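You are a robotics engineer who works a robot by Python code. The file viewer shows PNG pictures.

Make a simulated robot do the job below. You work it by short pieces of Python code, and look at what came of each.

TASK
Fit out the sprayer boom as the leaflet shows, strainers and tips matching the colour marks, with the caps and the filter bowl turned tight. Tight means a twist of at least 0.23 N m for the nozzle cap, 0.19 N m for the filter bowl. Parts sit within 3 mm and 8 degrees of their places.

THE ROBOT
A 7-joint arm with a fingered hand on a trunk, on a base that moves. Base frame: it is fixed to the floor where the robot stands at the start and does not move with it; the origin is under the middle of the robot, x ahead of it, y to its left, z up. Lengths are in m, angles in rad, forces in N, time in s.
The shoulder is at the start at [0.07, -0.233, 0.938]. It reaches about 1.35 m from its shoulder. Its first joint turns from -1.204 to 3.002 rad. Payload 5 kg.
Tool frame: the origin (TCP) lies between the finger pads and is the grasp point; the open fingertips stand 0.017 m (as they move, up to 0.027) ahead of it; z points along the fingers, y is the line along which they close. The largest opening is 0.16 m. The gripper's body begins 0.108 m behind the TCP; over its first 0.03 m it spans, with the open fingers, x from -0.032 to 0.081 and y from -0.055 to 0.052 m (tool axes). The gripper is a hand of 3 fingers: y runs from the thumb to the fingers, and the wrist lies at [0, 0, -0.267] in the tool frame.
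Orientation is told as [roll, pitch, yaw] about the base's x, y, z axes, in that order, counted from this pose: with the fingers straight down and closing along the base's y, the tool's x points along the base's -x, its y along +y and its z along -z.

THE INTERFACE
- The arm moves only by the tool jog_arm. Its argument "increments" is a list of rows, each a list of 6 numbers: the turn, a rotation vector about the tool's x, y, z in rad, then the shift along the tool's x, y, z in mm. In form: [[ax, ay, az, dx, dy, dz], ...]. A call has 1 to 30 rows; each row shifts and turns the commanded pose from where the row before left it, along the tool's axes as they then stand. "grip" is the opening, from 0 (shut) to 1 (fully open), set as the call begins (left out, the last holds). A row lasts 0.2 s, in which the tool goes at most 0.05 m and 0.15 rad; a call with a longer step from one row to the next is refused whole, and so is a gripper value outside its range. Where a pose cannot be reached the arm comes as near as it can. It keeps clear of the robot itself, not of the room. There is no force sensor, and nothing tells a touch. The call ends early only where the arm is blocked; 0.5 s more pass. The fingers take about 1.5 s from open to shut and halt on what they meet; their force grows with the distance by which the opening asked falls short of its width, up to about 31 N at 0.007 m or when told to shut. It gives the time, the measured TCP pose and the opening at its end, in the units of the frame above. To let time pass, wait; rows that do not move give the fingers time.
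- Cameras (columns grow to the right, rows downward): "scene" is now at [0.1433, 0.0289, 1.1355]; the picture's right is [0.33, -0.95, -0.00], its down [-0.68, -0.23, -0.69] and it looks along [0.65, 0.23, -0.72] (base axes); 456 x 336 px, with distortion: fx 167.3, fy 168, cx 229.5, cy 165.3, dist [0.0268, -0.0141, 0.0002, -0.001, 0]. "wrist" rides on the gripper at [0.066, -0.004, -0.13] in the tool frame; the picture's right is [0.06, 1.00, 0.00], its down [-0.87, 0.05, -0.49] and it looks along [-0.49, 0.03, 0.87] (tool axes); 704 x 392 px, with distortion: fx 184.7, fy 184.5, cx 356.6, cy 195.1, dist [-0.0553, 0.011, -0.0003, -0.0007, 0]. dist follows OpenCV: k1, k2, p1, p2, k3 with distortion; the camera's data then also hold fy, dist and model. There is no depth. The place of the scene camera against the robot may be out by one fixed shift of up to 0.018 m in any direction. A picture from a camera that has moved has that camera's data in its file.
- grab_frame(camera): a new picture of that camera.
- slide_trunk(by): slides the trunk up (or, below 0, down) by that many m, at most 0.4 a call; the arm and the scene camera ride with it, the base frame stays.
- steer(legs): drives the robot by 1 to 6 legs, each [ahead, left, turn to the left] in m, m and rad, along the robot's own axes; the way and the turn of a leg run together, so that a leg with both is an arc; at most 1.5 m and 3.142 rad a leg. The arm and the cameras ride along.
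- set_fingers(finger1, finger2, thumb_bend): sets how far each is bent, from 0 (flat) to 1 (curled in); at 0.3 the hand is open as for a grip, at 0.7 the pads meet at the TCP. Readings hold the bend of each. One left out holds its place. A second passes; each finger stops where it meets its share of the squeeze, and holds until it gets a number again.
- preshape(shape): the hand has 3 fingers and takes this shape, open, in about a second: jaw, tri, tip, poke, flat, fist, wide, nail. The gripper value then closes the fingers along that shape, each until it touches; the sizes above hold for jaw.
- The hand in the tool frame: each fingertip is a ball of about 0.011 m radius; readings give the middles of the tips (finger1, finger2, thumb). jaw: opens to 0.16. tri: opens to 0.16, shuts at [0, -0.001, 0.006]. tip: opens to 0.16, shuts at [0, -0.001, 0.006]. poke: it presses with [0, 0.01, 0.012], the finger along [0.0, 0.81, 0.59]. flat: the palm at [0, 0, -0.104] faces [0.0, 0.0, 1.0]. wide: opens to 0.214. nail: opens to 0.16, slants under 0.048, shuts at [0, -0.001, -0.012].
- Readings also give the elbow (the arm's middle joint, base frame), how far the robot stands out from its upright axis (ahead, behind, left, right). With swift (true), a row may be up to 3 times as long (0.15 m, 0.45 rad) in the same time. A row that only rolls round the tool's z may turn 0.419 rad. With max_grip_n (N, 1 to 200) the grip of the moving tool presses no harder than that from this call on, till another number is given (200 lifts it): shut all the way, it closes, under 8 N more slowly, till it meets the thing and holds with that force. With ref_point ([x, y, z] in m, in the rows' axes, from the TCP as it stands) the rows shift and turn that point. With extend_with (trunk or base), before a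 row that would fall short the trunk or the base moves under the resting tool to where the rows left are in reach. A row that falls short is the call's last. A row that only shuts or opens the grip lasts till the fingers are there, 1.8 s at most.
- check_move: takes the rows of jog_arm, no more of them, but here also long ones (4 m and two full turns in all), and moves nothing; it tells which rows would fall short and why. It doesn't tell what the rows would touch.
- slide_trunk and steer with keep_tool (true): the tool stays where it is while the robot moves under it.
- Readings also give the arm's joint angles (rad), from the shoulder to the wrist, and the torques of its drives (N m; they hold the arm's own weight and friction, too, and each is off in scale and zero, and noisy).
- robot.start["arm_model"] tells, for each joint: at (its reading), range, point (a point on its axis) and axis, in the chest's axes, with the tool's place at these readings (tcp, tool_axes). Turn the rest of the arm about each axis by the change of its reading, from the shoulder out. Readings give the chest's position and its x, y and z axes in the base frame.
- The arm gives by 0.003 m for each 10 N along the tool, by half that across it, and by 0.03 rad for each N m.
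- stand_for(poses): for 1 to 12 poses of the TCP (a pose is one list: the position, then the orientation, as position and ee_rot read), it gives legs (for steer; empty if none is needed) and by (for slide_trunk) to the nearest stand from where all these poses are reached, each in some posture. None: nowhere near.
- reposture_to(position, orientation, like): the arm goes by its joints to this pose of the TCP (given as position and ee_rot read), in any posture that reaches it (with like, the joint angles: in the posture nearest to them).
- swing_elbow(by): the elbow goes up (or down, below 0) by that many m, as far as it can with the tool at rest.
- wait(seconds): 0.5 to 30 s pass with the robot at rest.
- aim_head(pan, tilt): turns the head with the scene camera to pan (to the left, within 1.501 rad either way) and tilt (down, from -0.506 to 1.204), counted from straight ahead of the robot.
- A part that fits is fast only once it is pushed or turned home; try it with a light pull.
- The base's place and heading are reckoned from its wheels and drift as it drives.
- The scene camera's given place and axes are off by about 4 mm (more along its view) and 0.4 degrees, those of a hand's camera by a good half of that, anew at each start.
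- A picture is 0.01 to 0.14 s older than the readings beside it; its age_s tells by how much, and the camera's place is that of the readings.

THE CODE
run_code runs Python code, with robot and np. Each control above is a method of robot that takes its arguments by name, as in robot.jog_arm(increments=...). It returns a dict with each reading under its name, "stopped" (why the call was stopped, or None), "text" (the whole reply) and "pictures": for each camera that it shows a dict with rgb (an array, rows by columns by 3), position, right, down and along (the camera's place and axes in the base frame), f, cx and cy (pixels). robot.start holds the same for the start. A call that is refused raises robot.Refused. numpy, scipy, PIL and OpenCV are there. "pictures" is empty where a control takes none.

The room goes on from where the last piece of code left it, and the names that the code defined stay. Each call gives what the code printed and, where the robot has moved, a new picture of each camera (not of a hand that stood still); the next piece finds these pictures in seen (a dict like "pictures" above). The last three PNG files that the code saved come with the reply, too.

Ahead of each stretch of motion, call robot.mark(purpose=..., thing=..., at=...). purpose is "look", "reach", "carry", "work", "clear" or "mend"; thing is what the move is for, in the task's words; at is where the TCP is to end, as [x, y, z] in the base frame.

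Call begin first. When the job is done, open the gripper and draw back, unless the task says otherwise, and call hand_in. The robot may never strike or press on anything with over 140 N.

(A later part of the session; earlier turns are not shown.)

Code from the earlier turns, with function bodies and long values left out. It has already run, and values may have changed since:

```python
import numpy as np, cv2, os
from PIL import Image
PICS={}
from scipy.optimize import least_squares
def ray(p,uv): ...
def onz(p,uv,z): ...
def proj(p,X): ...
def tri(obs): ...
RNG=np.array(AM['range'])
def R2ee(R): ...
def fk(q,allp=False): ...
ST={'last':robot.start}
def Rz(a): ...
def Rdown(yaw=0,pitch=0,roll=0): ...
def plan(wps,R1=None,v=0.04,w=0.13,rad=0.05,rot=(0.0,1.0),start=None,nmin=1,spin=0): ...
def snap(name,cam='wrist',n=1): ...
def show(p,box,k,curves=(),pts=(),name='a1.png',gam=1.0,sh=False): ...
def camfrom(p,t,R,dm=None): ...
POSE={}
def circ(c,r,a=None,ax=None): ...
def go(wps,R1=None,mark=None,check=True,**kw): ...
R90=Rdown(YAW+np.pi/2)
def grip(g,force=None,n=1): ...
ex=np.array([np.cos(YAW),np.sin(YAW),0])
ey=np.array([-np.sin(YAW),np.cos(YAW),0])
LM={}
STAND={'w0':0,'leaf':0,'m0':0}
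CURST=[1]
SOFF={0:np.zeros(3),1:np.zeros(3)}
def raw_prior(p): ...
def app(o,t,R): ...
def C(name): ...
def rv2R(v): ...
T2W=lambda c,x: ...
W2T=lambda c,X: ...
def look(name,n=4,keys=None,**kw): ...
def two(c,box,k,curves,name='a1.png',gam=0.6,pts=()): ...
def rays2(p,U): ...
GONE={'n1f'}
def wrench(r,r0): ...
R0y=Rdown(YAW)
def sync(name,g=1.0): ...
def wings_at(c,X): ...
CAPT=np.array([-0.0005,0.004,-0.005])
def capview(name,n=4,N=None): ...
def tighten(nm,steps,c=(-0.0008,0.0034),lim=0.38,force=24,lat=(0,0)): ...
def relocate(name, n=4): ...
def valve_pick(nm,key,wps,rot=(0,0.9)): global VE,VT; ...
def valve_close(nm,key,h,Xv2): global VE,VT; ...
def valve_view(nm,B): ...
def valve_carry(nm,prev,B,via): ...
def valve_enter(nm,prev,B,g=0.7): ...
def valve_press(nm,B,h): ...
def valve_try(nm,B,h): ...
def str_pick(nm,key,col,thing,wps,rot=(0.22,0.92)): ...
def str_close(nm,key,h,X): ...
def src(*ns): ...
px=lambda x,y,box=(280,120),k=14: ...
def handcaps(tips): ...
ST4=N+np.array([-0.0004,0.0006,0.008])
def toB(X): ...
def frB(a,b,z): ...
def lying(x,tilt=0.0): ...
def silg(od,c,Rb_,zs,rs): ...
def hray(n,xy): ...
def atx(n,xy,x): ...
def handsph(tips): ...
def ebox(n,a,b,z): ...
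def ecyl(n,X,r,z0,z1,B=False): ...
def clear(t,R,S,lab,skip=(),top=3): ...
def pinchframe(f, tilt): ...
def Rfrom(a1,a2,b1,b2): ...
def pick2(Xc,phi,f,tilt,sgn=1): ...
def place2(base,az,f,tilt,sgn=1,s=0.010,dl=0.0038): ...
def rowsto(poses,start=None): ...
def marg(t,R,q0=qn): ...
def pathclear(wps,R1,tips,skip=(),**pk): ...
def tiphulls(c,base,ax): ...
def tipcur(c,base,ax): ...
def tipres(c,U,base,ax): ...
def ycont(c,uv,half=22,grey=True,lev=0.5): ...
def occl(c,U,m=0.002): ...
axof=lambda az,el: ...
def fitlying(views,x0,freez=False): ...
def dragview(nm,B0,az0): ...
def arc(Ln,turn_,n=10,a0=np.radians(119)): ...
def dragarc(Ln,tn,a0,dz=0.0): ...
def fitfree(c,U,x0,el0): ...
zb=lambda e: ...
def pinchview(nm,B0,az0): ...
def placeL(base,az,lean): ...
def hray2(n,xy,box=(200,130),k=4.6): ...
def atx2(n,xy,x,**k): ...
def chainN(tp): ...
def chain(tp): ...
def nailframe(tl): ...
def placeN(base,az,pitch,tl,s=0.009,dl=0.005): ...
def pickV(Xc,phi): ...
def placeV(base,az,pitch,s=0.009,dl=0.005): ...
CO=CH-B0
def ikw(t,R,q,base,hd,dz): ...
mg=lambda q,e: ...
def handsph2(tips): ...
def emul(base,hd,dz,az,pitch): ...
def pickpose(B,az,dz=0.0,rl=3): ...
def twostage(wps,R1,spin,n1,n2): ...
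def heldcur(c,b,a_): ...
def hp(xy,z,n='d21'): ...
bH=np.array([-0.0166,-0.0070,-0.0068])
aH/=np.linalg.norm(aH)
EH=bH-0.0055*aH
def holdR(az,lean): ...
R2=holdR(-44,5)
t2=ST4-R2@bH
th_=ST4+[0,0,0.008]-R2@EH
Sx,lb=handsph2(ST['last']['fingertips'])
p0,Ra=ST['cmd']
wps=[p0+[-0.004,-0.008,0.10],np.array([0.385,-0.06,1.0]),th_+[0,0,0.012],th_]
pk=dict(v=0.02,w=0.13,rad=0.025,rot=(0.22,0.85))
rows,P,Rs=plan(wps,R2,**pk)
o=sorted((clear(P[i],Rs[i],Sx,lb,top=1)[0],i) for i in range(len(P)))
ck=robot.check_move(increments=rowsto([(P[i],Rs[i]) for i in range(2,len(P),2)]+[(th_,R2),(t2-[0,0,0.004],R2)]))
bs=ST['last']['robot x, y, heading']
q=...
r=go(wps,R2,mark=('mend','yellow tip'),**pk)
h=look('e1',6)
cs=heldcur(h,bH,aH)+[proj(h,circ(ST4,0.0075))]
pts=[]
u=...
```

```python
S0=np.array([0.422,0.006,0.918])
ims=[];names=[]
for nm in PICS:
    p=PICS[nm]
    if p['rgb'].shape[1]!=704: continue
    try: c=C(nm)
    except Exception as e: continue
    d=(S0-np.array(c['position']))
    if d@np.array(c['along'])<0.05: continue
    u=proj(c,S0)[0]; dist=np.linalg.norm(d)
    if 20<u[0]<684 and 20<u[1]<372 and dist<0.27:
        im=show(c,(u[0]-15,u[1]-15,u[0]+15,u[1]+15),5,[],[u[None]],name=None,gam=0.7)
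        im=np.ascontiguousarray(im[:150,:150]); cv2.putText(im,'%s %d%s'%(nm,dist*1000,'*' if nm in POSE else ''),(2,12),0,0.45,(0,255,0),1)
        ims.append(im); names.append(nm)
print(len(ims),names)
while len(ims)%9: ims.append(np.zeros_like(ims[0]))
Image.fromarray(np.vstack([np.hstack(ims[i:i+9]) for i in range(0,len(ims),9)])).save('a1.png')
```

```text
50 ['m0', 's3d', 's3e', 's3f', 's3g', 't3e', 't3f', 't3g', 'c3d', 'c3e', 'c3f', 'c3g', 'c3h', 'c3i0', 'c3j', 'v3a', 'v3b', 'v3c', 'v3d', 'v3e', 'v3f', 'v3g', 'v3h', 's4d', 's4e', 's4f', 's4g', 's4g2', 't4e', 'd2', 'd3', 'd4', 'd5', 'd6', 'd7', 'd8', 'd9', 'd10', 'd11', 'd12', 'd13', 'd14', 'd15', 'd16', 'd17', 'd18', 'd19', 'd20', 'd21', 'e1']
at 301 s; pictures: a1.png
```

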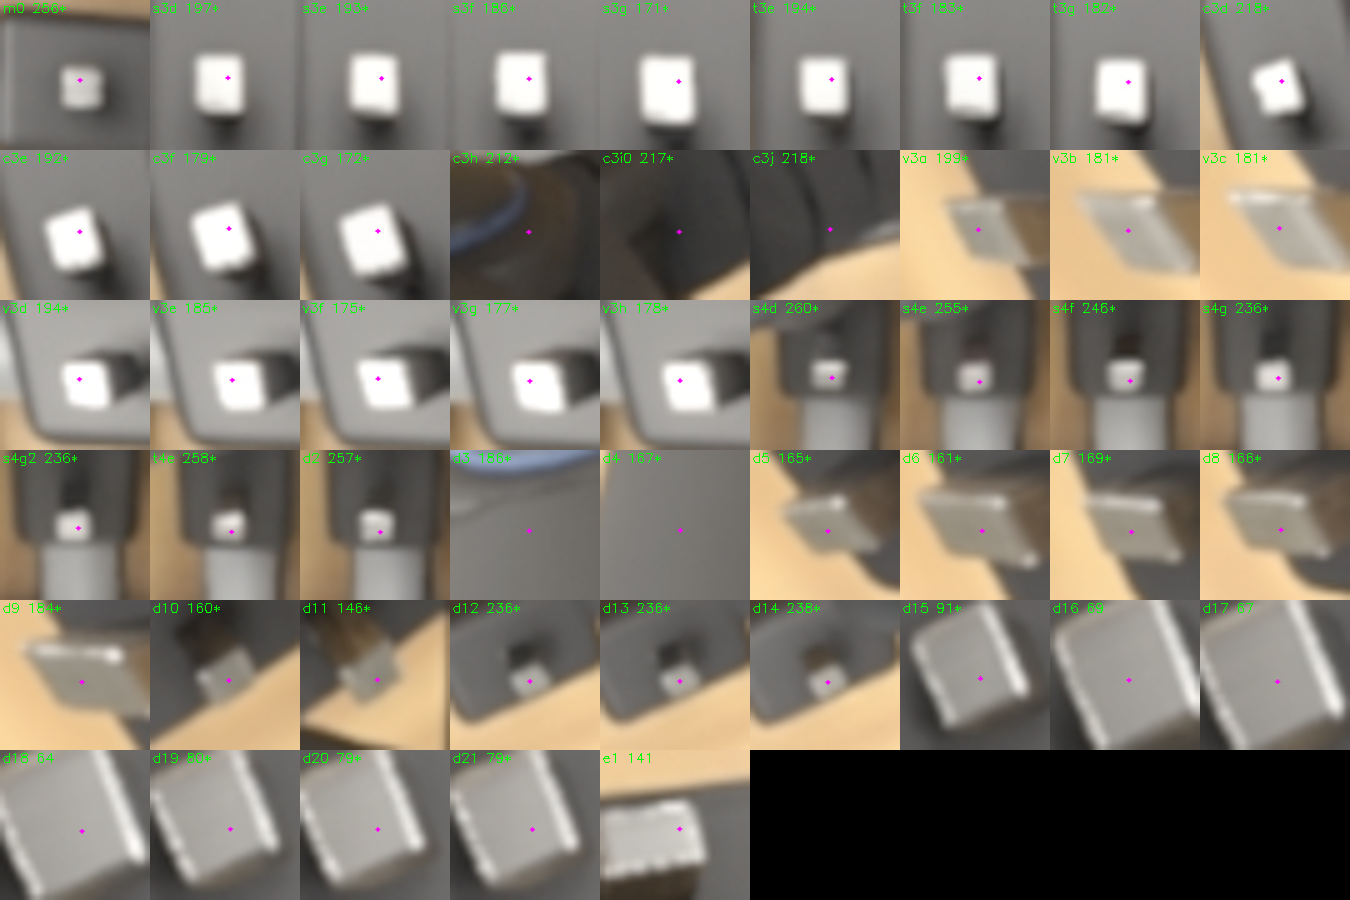

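```python
from scipy import ndimage as ndi
def brightc(c,X,half,frac=0.5):
    u=proj(c,X)[0]; x0,y0=int(u[0])-half,int(u[1])-half
    g=c['rgb'][y0:y0+2*half+1,x0:x0+2*half+1].astype(float).mean(2)
    G=cv2.resize(g,None,fx=6,fy=6,interpolation=cv2.INTER_CUBIC)
    ci=np.array([(u[1]-y0+.5)*6,(u[0]-x0+.5)*6]).astype(int)
    top=np.median(G[ci[0]-6:ci[0]+7,ci[1]-6:ci[1]+7]); 
    bg=np.median(np.r_[G[0],G[-1],G[:,0],G[:,-1]])
    m=G>bg+frac*(top-bg); lab,n=ndi.label(m); m=lab==lab[ci[0],ci[1]]
    yy,xx=np.nonzero(m)
    return np.array([x0+(xx.mean()+.5)/6-.5,y0+(yy.mean()+.5)/6-.5]),m.sum()/36,m[0].any() or m[-1].any() or m[:,0].any() or m[:,-1].any()
S0=np.array([0.4225,0.0045,0.918])
obs=[];use=[]
for nm,half in [(n,10) for n in ['m0','s3d','s3e','s3f','s3g','t3e','t3f','t3g','c3d','c3e','c3f','c3g','v3d','v3e','v3f','v3g','v3h']]+[('d15',19),('d19',22),('d20',22),('d21',22)]:
    c=C(nm); u,a,edge=brightc(c,S0,half)
    if not edge: obs.append((c,u)); use.append(nm)
    else: print('edge',nm)
X,res=tri(obs); print(X,toB(X)); print(dict(zip(use,[x.tolist() for x in res])))
STEM=X.copy()
c=C('e1'); print(proj(c,STEM))
sq=lambda X,hs:np.array([X+hs*(a*ex+b*ey) for a,b in [(1,1),(1,-1),(-1,-1),(-1,1),(1,1)]])
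a=[]
for nm in ['e1','d15','d19','s3g']:
    c=C(nm); u=proj(c,STEM)[0]
    a.append(show(c,(int(u[0])-25,int(u[1])-25,int(u[0])+25,int(u[1])+25),7,[proj(c,sq(STEM,0.005))],[u[None]],name=None,gam=0.7))
Image.fromarray(np.hstack(a)).save('a1.png')
```

```text
edge s3g
edge c3f
edge c3g
[0.4233 0.0067 0.9175] [0.001  0.1006 0.9175]
{'m0': [0.5, -0.2], 's3d': [0.1, -0.1], 's3e': [-0.1, 0.1], 's3f': [-0.1, 0.4], 't3e': [0.2, -0.2], 't3f': [0.0, 0.1], 't3g': [-0.1, -0.2], 'c3d': [-0.1, -0.0], 'c3e': [0.2, -0.1], 'v3d': [0.0, 0.2], 'v3e': [0.1, 0.3], 'v3f': [0.3, 0.4], 'v3g': [-0.1, 0.3], 'v3h': [-0.0, 0.2], 'd15': [-0.3, 0.6], 'd19': [0.7, 0.4], 'd20': [1.1, 0.1], 'd21': [1.0, 0.2]}
[[154.3048 231.9139]]
at 301 s; pictures: a1.png
```

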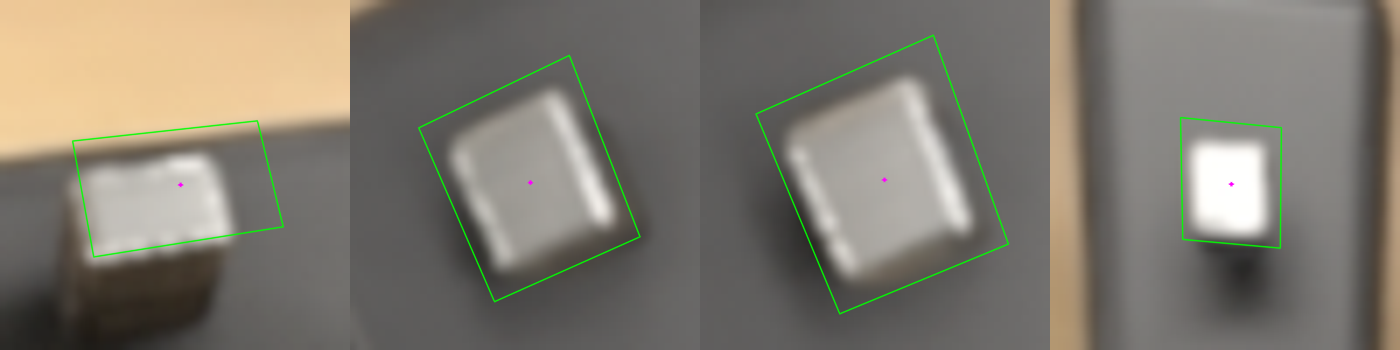

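```python
def darkc(c,u,half=3.0,k=8,sgn=-1):
    x0,y0=int(u[0])-8,int(u[1])-8
    g=c['rgb'][y0:y0+17,x0:x0+17].astype(float).mean(2); G=cv2.resize(g,None,fx=k,fy=k,interpolation=cv2.INTER_CUBIC)*sgn
    yy,xx=np.mgrid[:G.shape[0],:G.shape[1]]; X=x0+(xx+.5)/k-.5; Y=y0+(yy+.5)/k-.5; u=np.array(u,float)
    for it in range(4):
        m=(X-u[0])**2+(Y-u[1])**2<half**2; v=G[m]; th=0.5*(v.max()+np.percentile(v,20)); w=np.clip(G-th,0,None)*m
        u=np.array([(w*X).sum(),(w*Y).sum()])/w.sum()
    return u
def stemc(c,u0,half=16):
    x0,y0=int(u0[0])-half,int(u0[1])-half
    a=c['rgb'][y0:y0+2*half+1,x0:x0+2*half+1].astype(float); G=cv2.resize(a[...,2],None,fx=6,fy=6,interpolation=cv2.INTER_CUBIC)
    ci=np.array([(u0[1]-y0+.5)*6,(u0[0]-x0+.5)*6]).astype(int); top=np.median(G[ci[0]-9:ci[0]+10,ci[1]-9:ci[1]+10])
    m=G>0.72*top; m=ndi.binary_opening(m,iterations=4); lab,n=ndi.label(m); m=lab==lab[ci[0],ci[1]]; yy,xx=np.nonzero(m)
    return np.array([x0+(xx.mean()+.5)/6-.5,y0+(yy.mean()+.5)/6-.5]),m.sum()/36
c=C('e1')
uh=darkc(c,(332.5,217.4),3.5); us=darkc(c,(328.2,255.4),4,sgn=1); um,ar=stemc(c,(150.2,235.1)); print(uh,us,um,ar)
def pnp2(name,XU,st=0.0015,sr=0.004,store=True):
    p=PICS[name]; t0,R0_=app(SOFF[STAND[name]],*raw_prior(p))
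    X=np.array([a[0] for a in XU]); U=np.array([a[1] for a in XU]); sg=np.array([a[2] for a in XU])
    g=lambda x:np.r_[((proj(camfrom(p,t0+x[:3],rv2R(x[3:])@R0_),X)-U)/sg[:,None]).ravel(),x[:3]/st,x[3:]/sr]
    so=least_squares(g,np.zeros(6),x_scale=0.001); e=so.fun[:-6].reshape(-1,2)*sg[:,None]
    if store: POSE[name]=(t0+so.x[:3],rv2R(so.x[3:])@R0_)
    cc=camfrom(p,t0+so.x[:3],rv2R(so.x[3:])@R0_)
    print('pnp2',np.round(so.x*1000,1),np.round(e,2).tolist()); return cc
XU=[(ST4,uh,0.3),(LM['screwR'][0],us,0.7),(STEM,um,0.6)]
for st,sr in [(0.001,0.0015),(0.002,0.003),(0.003,0.008),(0.001,0.008)]:
    cc=pnp2('e1',XU,st,sr,store=False); print('   strainer in tool',np.round(W2T(cc,ST4)*1000,1),' stub-strainer',np.round((T2W(cc,EH)-ST4)*1000,1))
cc=pnp2('e1',XU,0.002,0.003)
u=proj(cc,T2W(cc,bH))[0]
two(cc,(u[0]-30,u[1]-28,u[0]+30,u[1]+28),11,heldcur(cc,bH,aH)+[proj(cc,circ(ST4,0.0065))],name='a1.png')
```

```text
[332.5339 217.9792] [328.0928 255.6905] [150.8004 235.076 ] 241.13888888888889
pnp2 [-0.2 -1.2  1.8  0.6 -0.3 -1.1] [[0.18, 0.31], [0.15, 0.16], [-0.12, -1.02]]
   strainer in tool [-29.5 -16.7  -7.1]  stub-strainer [ 0.3 -0.7 10.6]
pnp2 [-0.3 -1.2  1.9  1.5 -1.  -2.9] [[0.06, 0.25], [0.13, 0.02], [-0.08, -0.68]]
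   strainer in tool [-29.5 -16.8  -6.9]  stub-strainer [ 0.1 -0.7 10.7]
pnp2 [-0.5 -1.2  1.9  2.  -3.  -6. ] [[0.02, 0.1], [0.14, -0.13], [-0.04, -0.23]]
   strainer in tool [-29.5 -16.9  -6.8]  stub-strainer [-0.  -0.6 10.7]
pnp2 [-0.4 -1.2  1.7  1.3 -2.2 -6.5] [[0.17, 0.07], [0.15, -0.17], [-0.09, -0.28]]
   strainer in tool [-29.4 -16.7  -6.9]  stub-strainer [ 0.1 -0.7 10.5]
pnp2 [-0.3 -1.2  1.9  1.5 -1.  -2.9] [[0.06, 0.25], [0.13, 0.02], [-0.08, -0.68]]
at 301 s; pictures: a1.png
```

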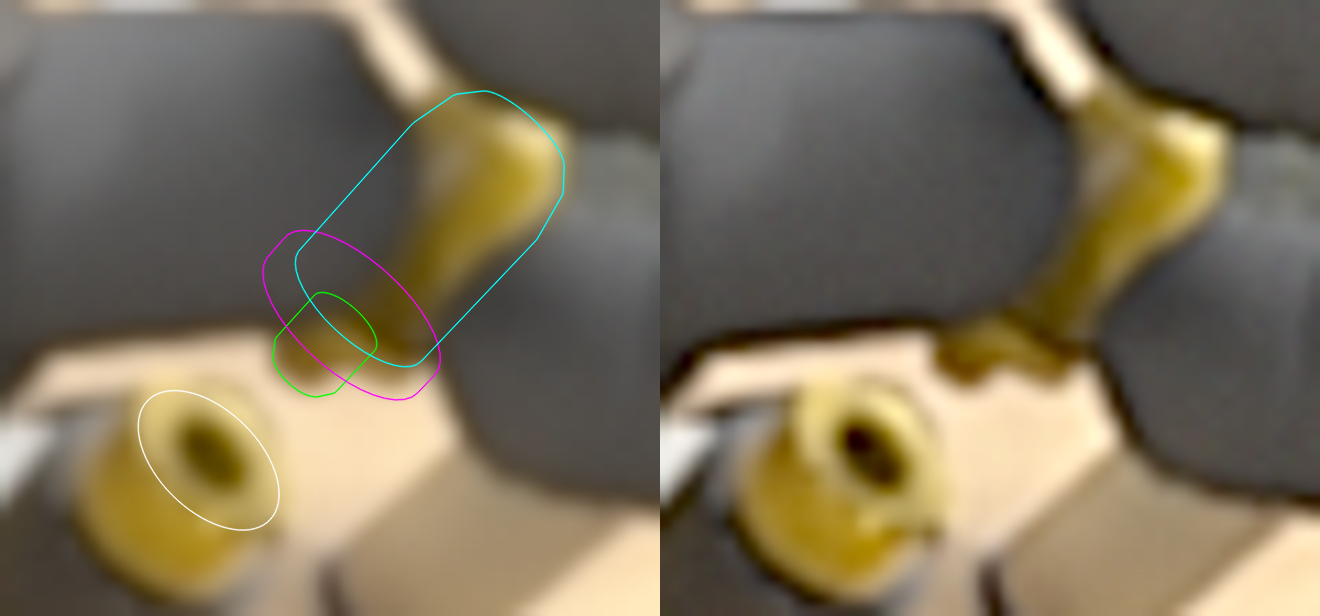

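```python
def tipgo(prev,gap,g=0.8,v=0.004):
    h=sync(prev,1.0); e=T2W(h,EH)-ST4; d=np.array([-g*e[0],-g*e[1],gap-e[2]])
    return go([h['t']+d],R2,mark=('mend','yellow tip'),v=v,nmin=2)
def tiplook(nm,prev):
    p=snap(nm,n=6); STAND[nm]=CURST[0]
    p0=PICS[prev]; ta,Ra=app(SOFF[STAND[prev]],*raw_prior(p0)); tb,Rb=app(SOFF[STAND[nm]],*raw_prior(p)); cp=C(prev)
    c=camfrom(p,tb+cp['t']-ta,cp['R']@Ra.T@Rb)
    XU=[(LM['screwR'][0],darkc(c,proj(c,LM['screwR'][0])[0],4,sgn=1),0.7),(STEM,stemc(c,proj(c,STEM)[0])[0],0.6)]
    return c,XU
r=tipgo('e1',0.002,g=0.9)
print(r['fingertips'])
c,XU=tiplook('e2','e1'); uh=darkc(c,proj(c,ST4)[0],3.0); print(uh,proj(c,ST4))
cc=pnp2('e2',XU+[(ST4,uh,0.5)],0.002,0.003); print('stub-strainer',np.round((T2W(cc,EH)-ST4)*1000,1), 'tilt',np.round(cc['R']@aH,3))
u=proj(cc,T2W(cc,bH))[0]
two(cc,(u[0]-30,u[1]-28,u[0]+30,u[1]+28),11,heldcur(cc,bH,aH)+[proj(cc,circ(ST4,0.0065))],name='a1.png')
c0=C('d21'); two(c0,(u[0]-30,u[1]-28,u[0]+30,u[1]+28),11,heldcur(c0,bH,aH),name='a2.png')
```

```text
t 302.3 pos [ 0.4136 -0.0961  0.971 ] rot [1.482, 0.945, -2.41] w 0.0 | meas-cmd mm [ 1.1  2.1 -1.7] mrad [-3. -5.  1.] stopped None
   q [2.649, -0.099, -2.506, 2.213, -1.384, -0.611, -1.237] tau [30.78, 11.85, 0.33, -8.53, -2.82, -1.24, -0.4]
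[[0.0147, 0.0063, -0.0127], [-0.0153, 0.0104, -0.0104], [0.0, -0.0145, -0.0134]]
[337.5091 210.1019] [[338.6488 210.8286]]
pnp2 [-0.6 -1.5  2.4  2.8 -1.9 -2.8] [[-0.51, -0.25], [-0.09, -0.79], [0.4, 0.91]]
stub-strainer [-1.1 -0.6  2.2] tilt [ 0.056 -0.061  0.997]
at 302 s; pictures: scene, wrist, a1.png, a2.png
```

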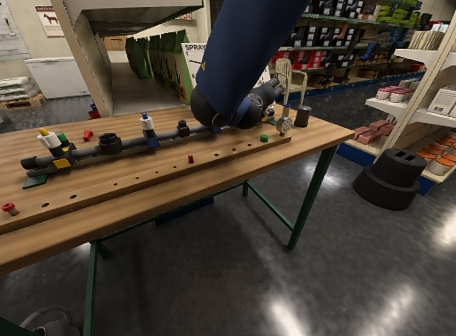

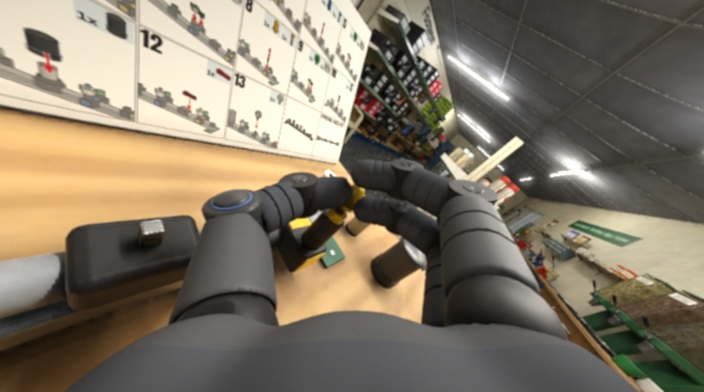

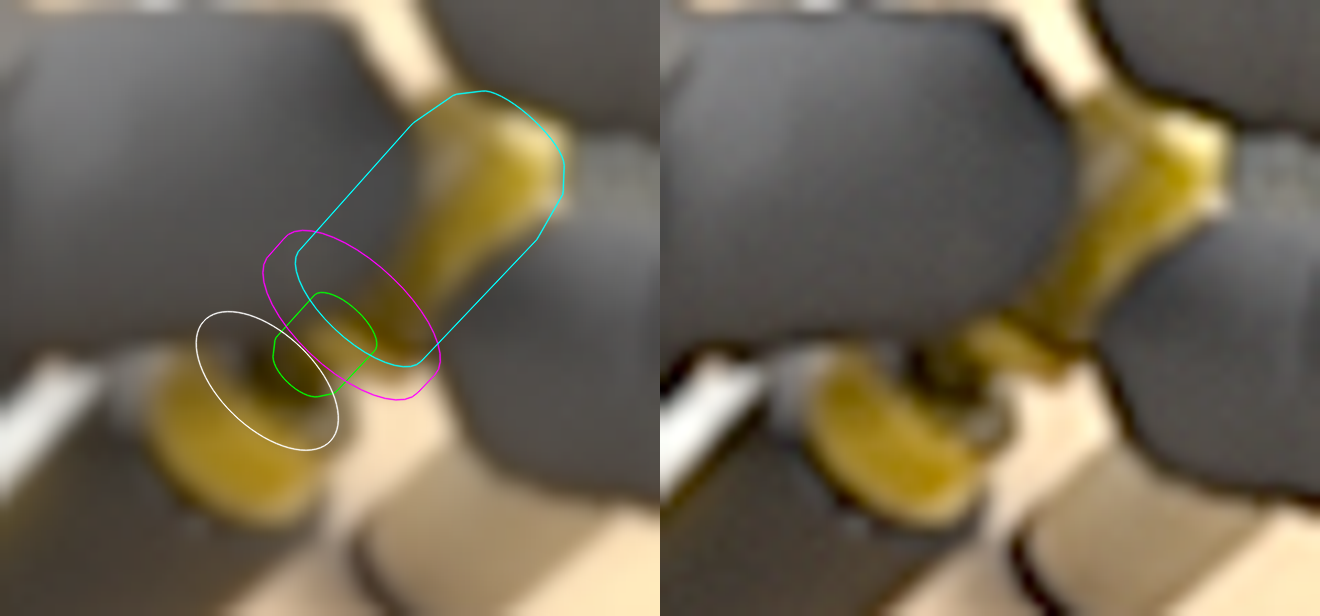

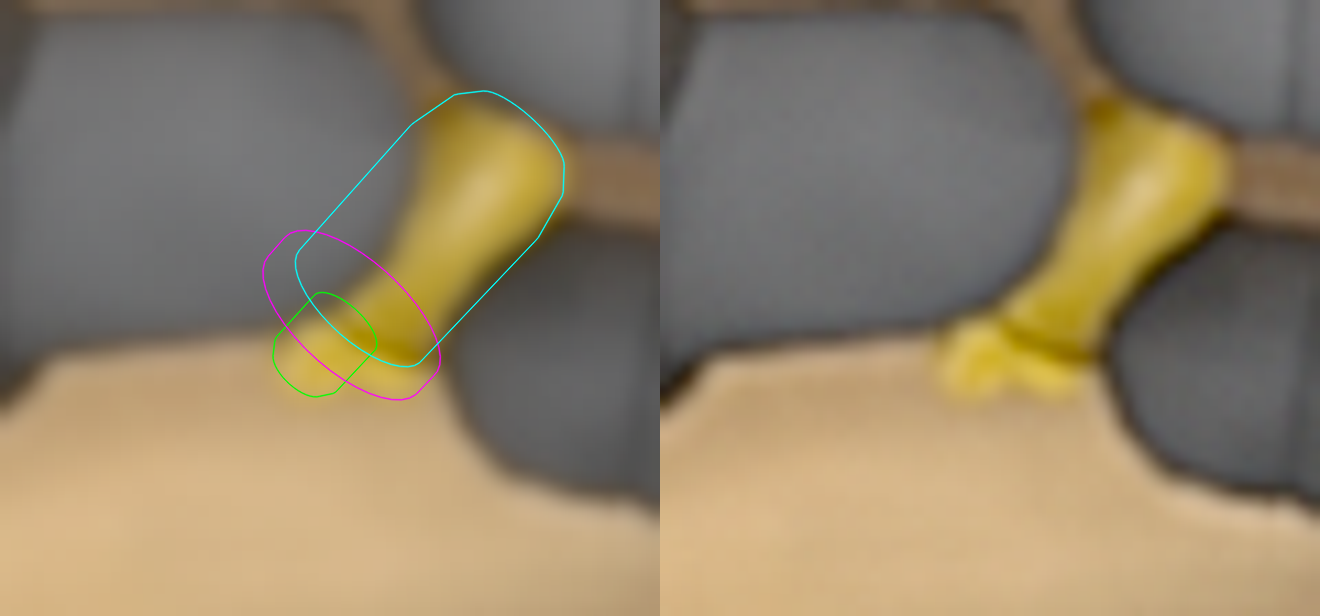

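```python
def reltrack(c0,c1,u0,z,half=4,search=3):
    X=onz(c0,np.array(u0,float),z); u1=proj(c1,X)[0]
    # warp patch from c0 through the horizontal plane
    k=4; g=np.arange(-half,half+1e-9,1/k); gx,gy=np.meshgrid(g,g); U=np.stack([u1[0]+gx.ravel(),u1[1]+gy.ravel()],1)
    o,D=rays2(c1,U); o=np.array(o); o=o if o.ndim==1 else o[0]
    Xs=o+D*((z-o[2])/D[:,2])[:,None]; U0=proj(c0,Xs)
    A=cv2.remap(c0['rgb'].astype(np.float32),U0[:,0].reshape(gx.shape).astype(np.float32),U0[:,1].reshape(gx.shape).astype(np.float32),cv2.INTER_CUBIC)
    g2=np.arange(-half-search,half+search+1e-9,1/k); bx,by=np.meshgrid(g2,g2)
    B=cv2.remap(c1['rgb'].astype(np.float32),(u1[0]+bx).astype(np.float32),(u1[1]+by).astype(np.float32),cv2.INTER_CUBIC)
    S=cv2.matchTemplate(B,A,cv2.TM_CCOEFF_NORMED); j,i=np.unravel_index(S.argmax(),S.shape)
    dx=dy=0
    if 0<i<S.shape[1]-1: dx=0.5*(S[j,i-1]-S[j,i+1])/(S[j,i-1]-2*S[j,i]+S[j,i+1])
    if 0<j<S.shape[0]-1: dy=0.5*(S[j-1,i]-S[j+1,i])/(S[j-1,i]-2*S[j,i]+S[j+1,i])
    return X,u1+np.array([i+dx,j+dy])/k-search,float(S.max())
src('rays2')
FE=[((150.8,235.1),0.9175,12),((328.1,255.7),0.8583,5),((321,270),0.856,4),((340,260),0.856,4),((287,234),0.903,4),((287,275),0.875,4),((329,229.5),0.941,3.5),((350,237),0.853,5),((384,289),0.853,5)]
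def relpnp(nm,prev,FE,st=0.002,sr=0.003):
    c0=C(prev); c1=C(nm); XU=[]
    for u0,z,hf in FE:
        X,u,s=reltrack(c0,c1,u0,z,hf)
        if s>0.93: XU.append((X,u,0.25))
        else: print('weak',u0,round(s,2))
    return pnp2(nm,XU,st,sr)
cc=relpnp('e2','e1',FE); print('stub-strainer',np.round((T2W(cc,EH)-ST4)*1000,1), 'tilt',np.round(cc['R']@aH,3))
u=proj(cc,T2W(cc,bH))[0]
two(cc,(u[0]-30,u[1]-28,u[0]+30,u[1]+28),11,heldcur(cc,bH,aH)+[proj(cc,circ(ST4,0.0065)),proj(cc,circ(ST4,0.0035))],name='a1.png')
```

```text
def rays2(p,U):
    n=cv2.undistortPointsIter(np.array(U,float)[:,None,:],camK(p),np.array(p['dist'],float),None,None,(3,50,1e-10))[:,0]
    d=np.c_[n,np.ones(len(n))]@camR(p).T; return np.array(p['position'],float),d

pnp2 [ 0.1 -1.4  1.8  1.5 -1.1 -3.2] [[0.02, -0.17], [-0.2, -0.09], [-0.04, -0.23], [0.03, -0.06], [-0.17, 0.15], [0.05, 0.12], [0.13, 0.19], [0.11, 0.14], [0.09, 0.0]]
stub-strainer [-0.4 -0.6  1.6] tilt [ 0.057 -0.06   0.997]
at 302 s; pictures: a1.png
```

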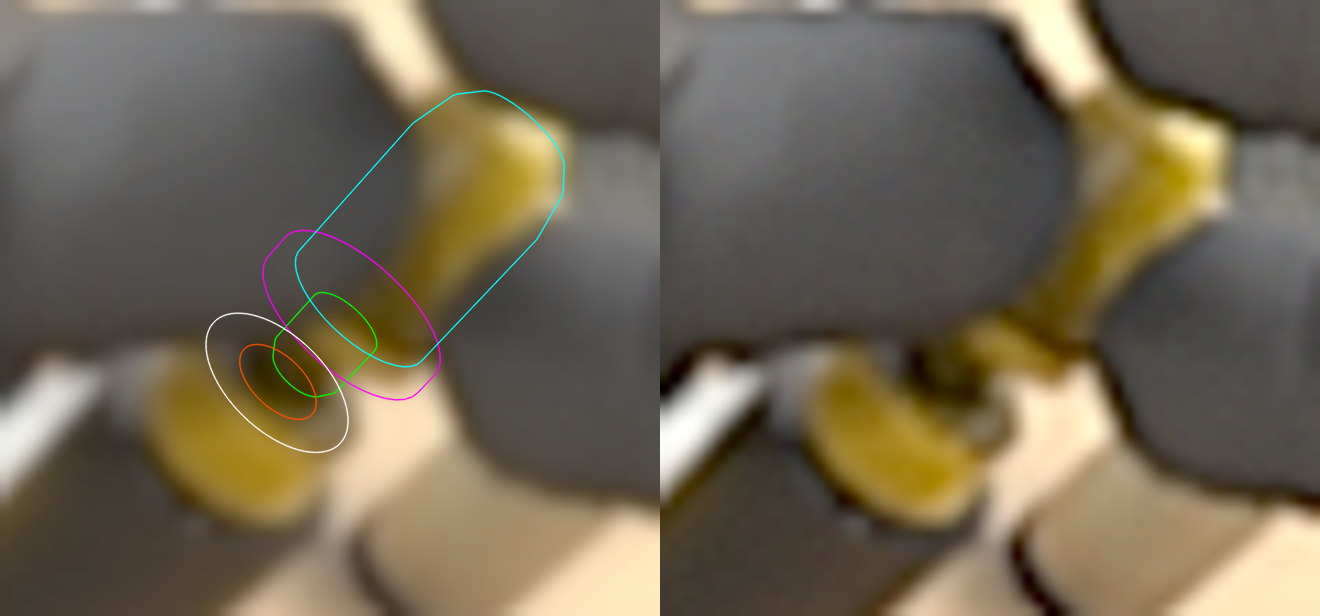

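```python
FREE=ST['last']
h=sync('e2',1.0); e=T2W(h,EH)-ST4
p1=h['t']+np.array([-e[0],-e[1],-0.0004]); p2=p1+np.array([0,0,-0.0037])
r=go([p1,p2],R2,mark=('mend','yellow tip'),v=0.0012,rad=0.0005,nmin=3)
print(r['fingertips']); wrench(r,FREE)
snap('e3',n=6); STAND['e3']=3
cc=relpnp('e3','e1',FE); print('stub-strainer',np.round((T2W(cc,EH)-ST4)*1000,1), 'tilt',np.round(cc['R']@aH,3))
u=proj(cc,T2W(cc,bH))[0]
two(cc,(u[0]-30,u[1]-28,u[0]+30,u[1]+28),11,heldcur(cc,bH,aH)+[proj(cc,circ(ST4,0.0065)),proj(cc,circ(ST4,0.0035))],name='a1.png')
```

```text
t 304.0 pos [ 0.4143 -0.096   0.9671] rot [1.465, 0.941, -2.415] w 0.0 | meas-cmd mm [ 2.   2.2 -1.2] mrad [2. 5. 9.] stopped None
   q [2.648, -0.093, -2.503, 2.218, -1.375, -0.616, -1.246] tau [30.56, 11.53, 0.42, -8.91, -2.7, -1.24, -0.4]
[[0.0147, 0.0063, -0.0127], [-0.0153, 0.0104, -0.0104], [0.0, -0.0145, -0.0134]]
   push N [ 1.   0.7 -0.3] twist(cw) 0.00
weak (150.8, 235.1) 0.91
pnp2 [-0.7 -0.5  2.7  1.6 -1.9 -1.6] [[-0.03, -0.04], [0.02, -0.24], [-0.14, 0.0], [-0.22, 0.02], [-0.05, -0.08], [0.28, 0.09], [0.19, 0.19], [-0.04, 0.08]]
stub-strainer [-0.8  0.9 -2.4] tilt [ 0.065 -0.064  0.996]
at 304 s; pictures: scene, wrist, a1.png
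```

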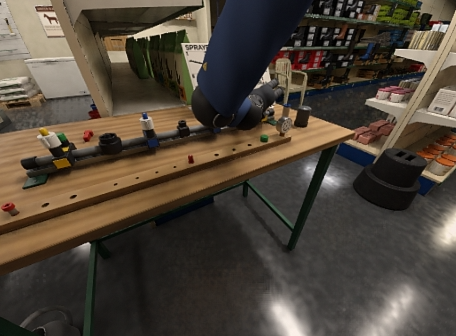

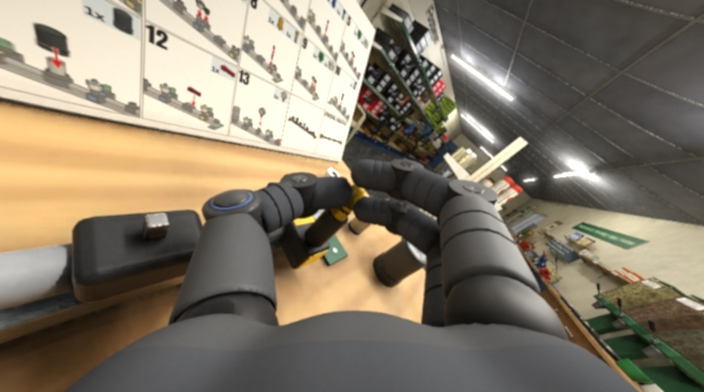

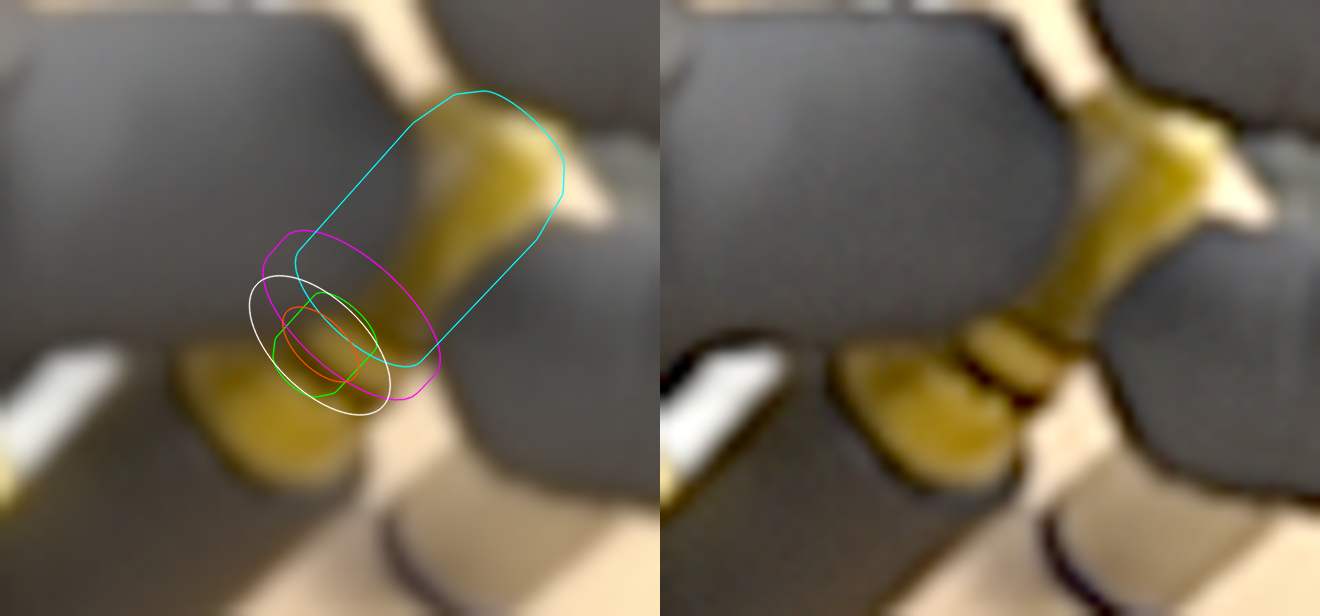

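```python
pc,Rc=ST['cmd']
r=go([pc+np.array([0.0002,-0.0002,-0.003])],mark=('mend','yellow tip'),v=0.0012,nmin=3)
print(r['fingertips']); wrench(r,FREE)
snap('e4',n=6); STAND['e4']=3
c0=C('e1'); FE2=[f for f in FE if f[0]!=(150.8,235.1)]+[((150.8,235.1),0.9175,9)]
def relpnp(nm,prev,FE,st=0.002,sr=0.003,thr=0.88):
    c0=C(prev); c1=C(nm); XU=[]
    for u0,z,hf in FE:
        X,u,s=reltrack(c0,c1,u0,z,hf,search=5)
        if s>thr: XU.append((X,u,0.25))
        else: print('weak',u0,round(s,2))
    return pnp2(nm,XU,st,sr)
cc=relpnp('e4','e1',FE2); print('stub-strainer',np.round((T2W(cc,EH)-ST4)*1000,1), 'tilt',np.round(cc['R']@aH,3))
u=proj(cc,T2W(cc,bH))[0]
two(cc,(u[0]-30,u[1]-28,u[0]+30,u[1]+28),11,heldcur(cc,bH,aH)+[proj(cc,circ(ST4,0.0065)),proj(cc,circ(ST4,0.0035))],name='a1.png')
```

```text
t 304.9 pos [ 0.4142 -0.0959  0.9652] rot [1.468, 0.941, -2.416] w 0.0 | meas-cmd mm [ 1.7  2.5 -0.1] mrad [1. 4. 6.] stopped None
   q [2.644, -0.096, -2.505, 2.218, -1.379, -0.618, -1.241] tau [29.37, 11.66, 0.35, -7.41, -2.16, -0.81, -0.44]
[[0.0147, 0.0063, -0.0127], [-0.0153, 0.0104, -0.0104], [0.0, -0.0145, -0.0134]]
   push N [-0.2 -0.1 -2.5] twist(cw) -0.04
weak (150.8, 235.1) 0.88
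pnp2 [-1.3 -0.9  1.2  1.9 -6.6  0.7] [[-0.13, -0.09], [-0.03, -0.2], [-0.02, 0.07], [-0.62, -0.35], [0.08, -0.34], [0.57, 0.7], [0.05, 0.14], [0.04, -0.01]]
stub-strainer [-1.3  0.7 -4.2] tilt [ 0.06  -0.063  0.996]
at 305 s; pictures: scene, wrist, a1.png
```

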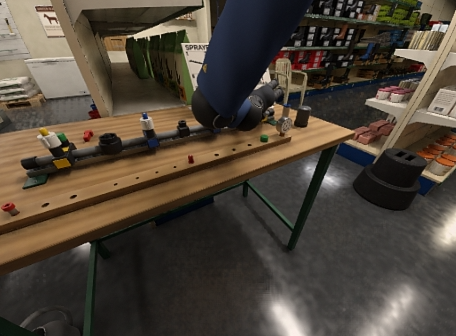

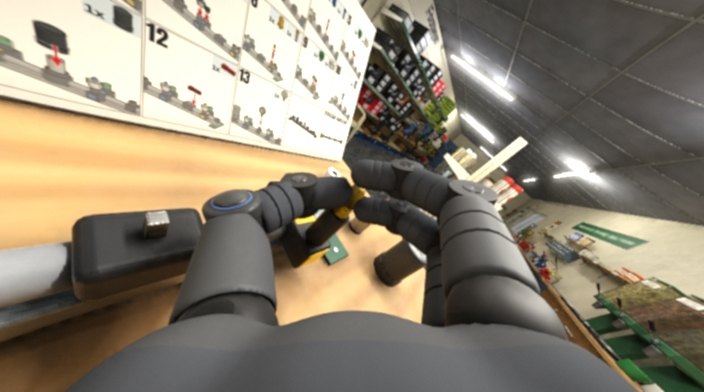

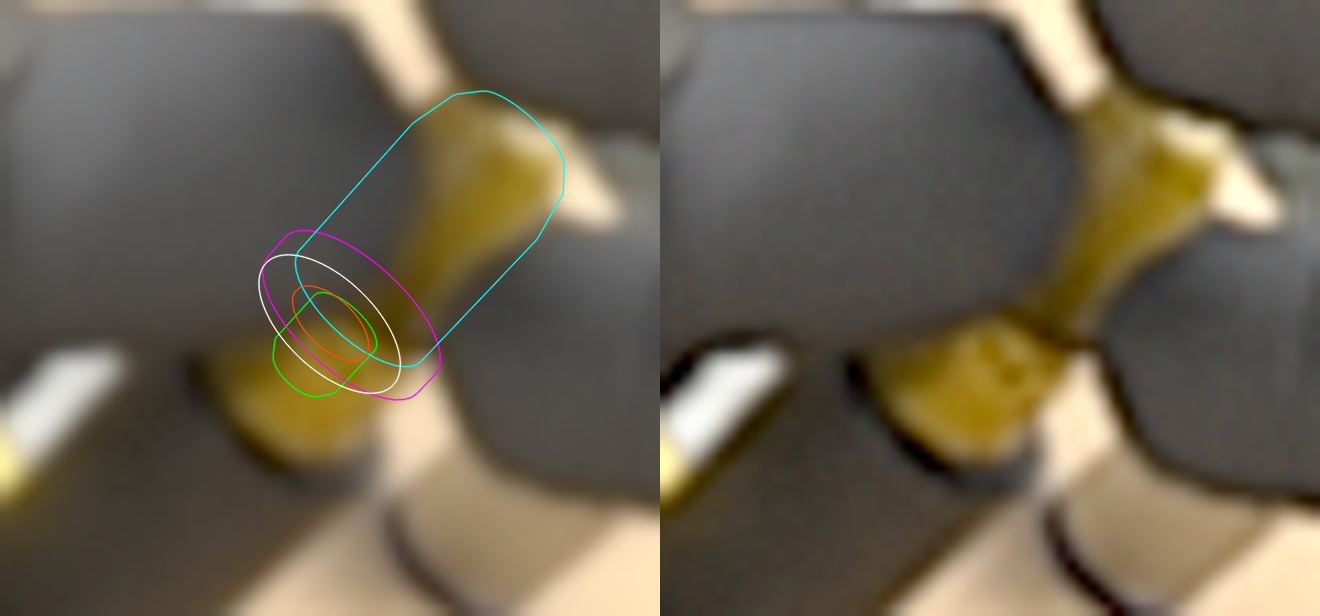

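```python
robot.mark(purpose='clear',thing='yellow tip',at=[float(x) for x in ST['cmd'][0]+[0,0,0.06]])
r=grip(0.15); wrench(r,FREE)
snap('e5',n=6); STAND['e5']=3
cc=relpnp('e5','e1',FE2)
u=proj(cc,T2W(cc,bH))[0]
two(cc,(u[0]-30,u[1]-28,u[0]+30,u[1]+28),11,tipcur(cc,ST4,np.array([0,0,1.])),name='a1.png')
for k,tp in zip(['f1','f2','th'],r['fingertips']):
    X=T2W(cc,np.array(tp)); print(k,np.round((X-ST4)*1000,1),'radial',np.round(np.linalg.norm((X-ST4)[:2])*1000,1))
```

```text
t 306.4 pos [ 0.4134 -0.0974  0.9629] rot [1.466, 0.942, -2.416] w 0.0231 | meas-cmd mm [ 0.9  1.  -2.4] mrad [2. 4. 8.] stopped None
   q [2.642, -0.096, -2.505, 2.218, -1.379, -0.618, -1.239] tau [31.53, 11.84, 0.57, -8.67, -2.75, -1.18, -0.43]
   tips [[0.0147, 0.0211, -0.0124], [-0.0153, 0.0219, -0.012], [0.0004, -0.025, -0.0127]] [0.7, 0.7, 0.54]
   push N [0.1 0.8 0.1] twist(cw) -0.03
weak (150.8, 235.1) 0.84
pnp2 [-1.7  0.3  2.4  1.6 -8.9  1. ] [[-0.19, -0.17], [0.01, -0.32], [-0.04, 0.04], [-0.5, -0.21], [-0.33, -0.46], [0.77, 0.82], [0.05, 0.16], [0.19, -0.04]]
f1 [-6.9 -1.  41.9] radial 6.9
f2 [-20.  -13.4  18. ] radial 24.1
th [11.6 21.8  3.6] radial 24.7
at 306 s; pictures: scene, wrist, a1.png
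```

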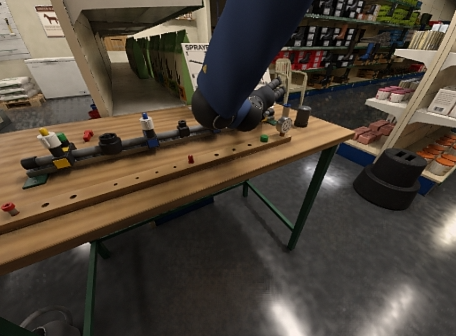

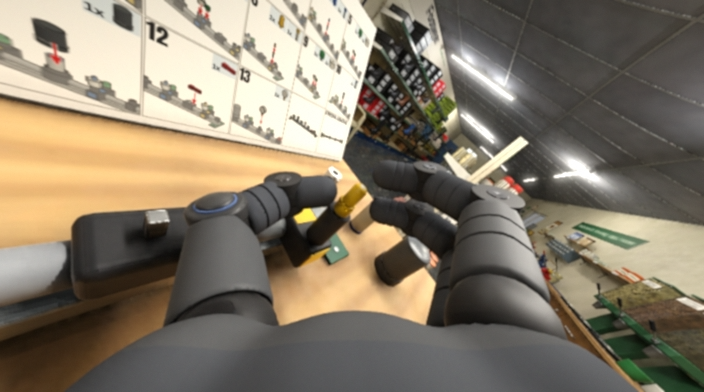

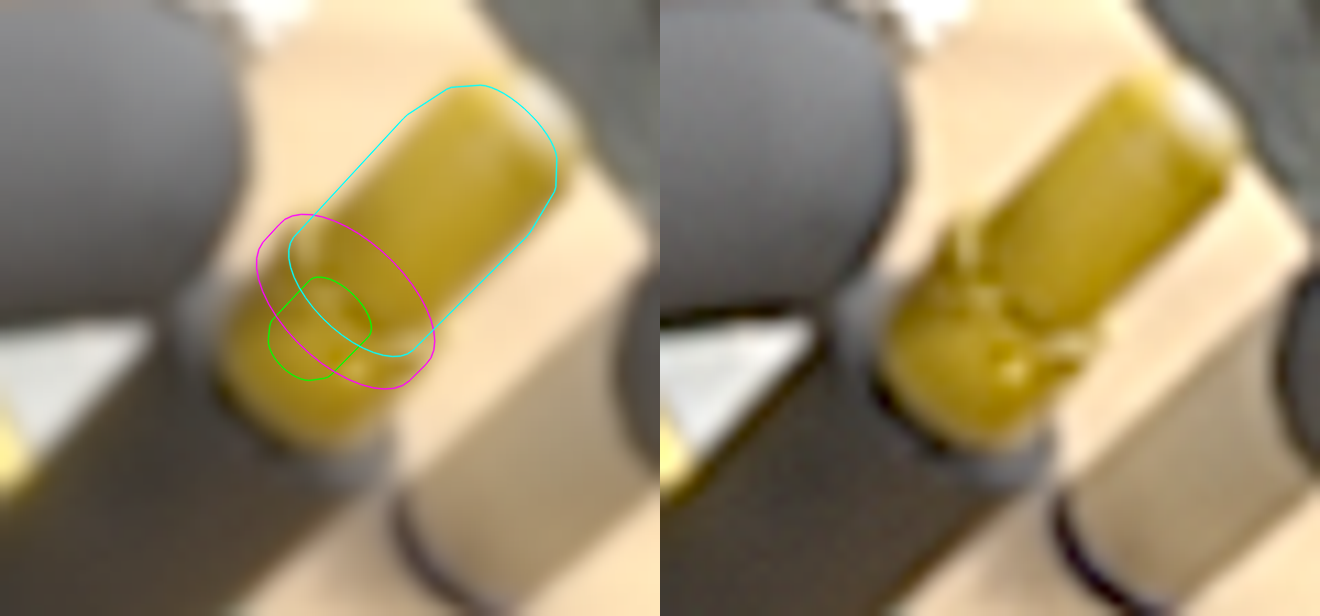

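```python
print(CO, R2ee(R90), R2ee(R0y))
D=np.radians
KP={'capA':([0.5345,-0.235,0.868],D(153-180)),'capA2':([0.5345,-0.235,0.868],D(153)),'cap4':([0.404,-0.096,1.0],D(80)),'cap4t':([0.404,-0.096,0.945],D(-25)),'g4':([0.265,-0.012,0.885],D(95)),'g4u':([0.265,-0.012,0.99],D(95)),'n4b':([0.46,-0.091,0.93],D(5)),
'el':([0.43,-0.234,0.9],D(5)),'bowl':([0.35,-0.25,0.9],D(5)),'fil':([0.389,0.404,0.96],D(5)),'filu':([0.389,0.404,1.08],D(5)),'lever':([0.56,0.5,0.86],D(5)),'stem':([0.423,0.0,0.92],D(-85)),'gauge':([0.272,-0.088,0.91],D(5)),'gaugeu':([0.272,-0.088,1.02],D(5)),'gp':([0.4066,0.2054,0.96],D(5))}
q0=np.array(robot.start['arm_model']['at'])
def marg(base,hd,cz,keys=KP):
    out={}
    for k in keys:
        t,y=KP[k]; q,e=ikw(np.array(t),Rdown(y),q0,np.r_[base,0],hd,cz-CO[2])
        out[k]=(float(np.minimum(q-RNG[:,0],RNG[:,1]-q)[:6].min()) if e<0.01 else -float(e),q)
    return out
import time; t0=time.time()
for base,hd,cz in [((-0.276,0.35),-0.432,0.898),((-0.276,0.35),-0.432,1.05),((-0.276,0.35),-0.432,1.15),((-0.276,0.35),-0.432,1.25),((-0.243,0.157),0,1.047),((-0.243,0.157),0,1.15),((-0.243,0.25),0,1.15),((-0.243,0.35),0,1.15),((-0.276,0.35),-0.2,1.15)]:
    o=marg(base,hd,cz); print(base,hd,cz,' '.join('%s %.2f'%(k,v[0]) for k,v in o.items()))
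print(time.time()-t0)
```

```text
[ 0.0065 -0.0056  1.0463] [0.     0.     1.6558] [0.    0.    0.085]
(-0.276, 0.35) -0.432 0.898 capA 0.00 capA2 0.00 cap4 0.14 cap4t 0.21 g4 0.28 g4u 0.24 n4b 0.19 el 0.11 bowl 0.13 fil 0.20 filu 0.13 lever -0.48 stem 0.30 gauge 0.24 gaugeu 0.20 gp 0.36
(-0.276, 0.35) -0.432 1.05 capA 0.22 capA2 0.22 cap4 0.28 cap4t 0.30 g4 0.32 g4u 0.29 n4b 0.30 el 0.26 bowl 0.24 fil 0.21 filu 0.20 lever -0.39 stem 0.34 gauge 0.28 gaugeu 0.25 gp 0.39
(-0.276, 0.35) -0.432 1.15 capA 0.27 capA2 0.27 cap4 0.31 cap4t 0.32 g4 0.34 g4u 0.32 n4b 0.32 el 0.28 bowl 0.26 fil 0.19 filu 0.21 lever -0.37 stem 0.35 gauge 0.30 gaugeu 0.28 gp 0.40
(-0.276, 0.35) -0.432 1.25 capA 0.29 capA2 0.29 cap4 0.32 cap4t 0.33 g4 0.35 g4u 0.34 n4b 0.33 el 0.30 bowl 0.29 fil 0.17 filu 0.20 lever -0.38 stem 0.36 gauge 0.32 gaugeu 0.30 gp 0.40
(-0.243, 0.157) 0 1.047 capA 0.18 capA2 0.18 cap4 0.19 cap4t 0.21 g4 0.10 g4u 0.18 n4b 0.23 el 0.13 bowl 0.07 fil 0.33 filu 0.31 lever 0.03 stem 0.28 gauge 0.12 gaugeu 0.14 gp 0.37
(-0.243, 0.157) 0 1.15 capA 0.22 capA2 0.22 cap4 0.22 cap4t 0.24 g4 0.07 g4u 0.10 n4b 0.26 el 0.17 bowl 0.11 fil 0.32 filu 0.33 lever 0.05 stem 0.31 gauge 0.08 gaugeu 0.12 gp 0.39
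(-0.243, 0.25) 0 1.15 capA 0.17 capA2 0.17 cap4 0.15 cap4t 0.17 g4 0.06 g4u 0.09 n4b 0.20 el 0.10 bowl 0.01 fil 0.41 filu 0.40 lever 0.23 stem 0.25 gauge 0.11 gaugeu 0.08 gp 0.36
(-0.243, 0.35) 0 1.15 capA 0.13 capA2 0.13 cap4 0.07 cap4t 0.09 g4 0.10 g4u 0.06 n4b 0.14 el 0.04 bowl 0.00 fil 0.39 filu 0.37 lever 0.36 stem 0.19 gauge 0.00 gaugeu 0.00 gp 0.31
(-0.276, 0.35) -0.2 1.15 capA 0.23 capA2 0.23 cap4 0.22 cap4t 0.23 g4 0.25 g4u 0.22 n4b 0.25 el 0.20 bowl 0.15 fil 0.41 filu 0.40 lever 0.12 stem 0.29 gauge 0.20 gaugeu 0.16 gp 0.37
3.9277238845825195
at 306 s; pictures: none, as the robot has not moved
```

```python
c=C('e1')
two(c,(290,0,420,190),4,[],name='a1.png',gam=1)
B0=np.array([0.618,-0.327,0.8505]); B1=np.array([0.593,-0.089,0.8505]); eb=(B1-B0)/np.linalg.norm(B1-B0); nb=np.array([eb[1],-eb[0],0])
print(proj(c,B0),proj(c,B1))
for u in [(340,165),(355,85),(367,27)]:
    o,d=ray(c,np.array(u,float)); s=((B0-o)@eb)/(d@eb); X=o+s*d; print(u,X,'back',(X-B0)@nb,'up',X[2]-0.8505)
for nm in ['c3a','c3c','s4d']:
    if nm in PICS:
        cc=C(nm); print(nm,proj(cc,LM['capA'][0]),wings_at(cc,LM['capA'][0]))
print(CAPT)
```

```text
[[334.1987 165.7689]] [[232.875  152.3265]]
(340, 165) [ 0.6065 -0.3282  0.8648] back -0.01153595804695912 up 0.014302884301961027
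(355, 85) [ 0.7148 -0.3168  1.0212] back 0.09730208214015588 up 0.17069137288110126
(367, 27) [ 0.7853 -0.3094  1.1277] back 0.16819075960798868 up 0.2771640752987832
c3a [[403.8481 233.0706]] 69.0
c3c [[412.3542 255.2705]] 49.0
s4d [[240.5478 -12.7274]] 52.0
[-0.0005  0.004  -0.005 ]
at 306 s; pictures: a1.png
```

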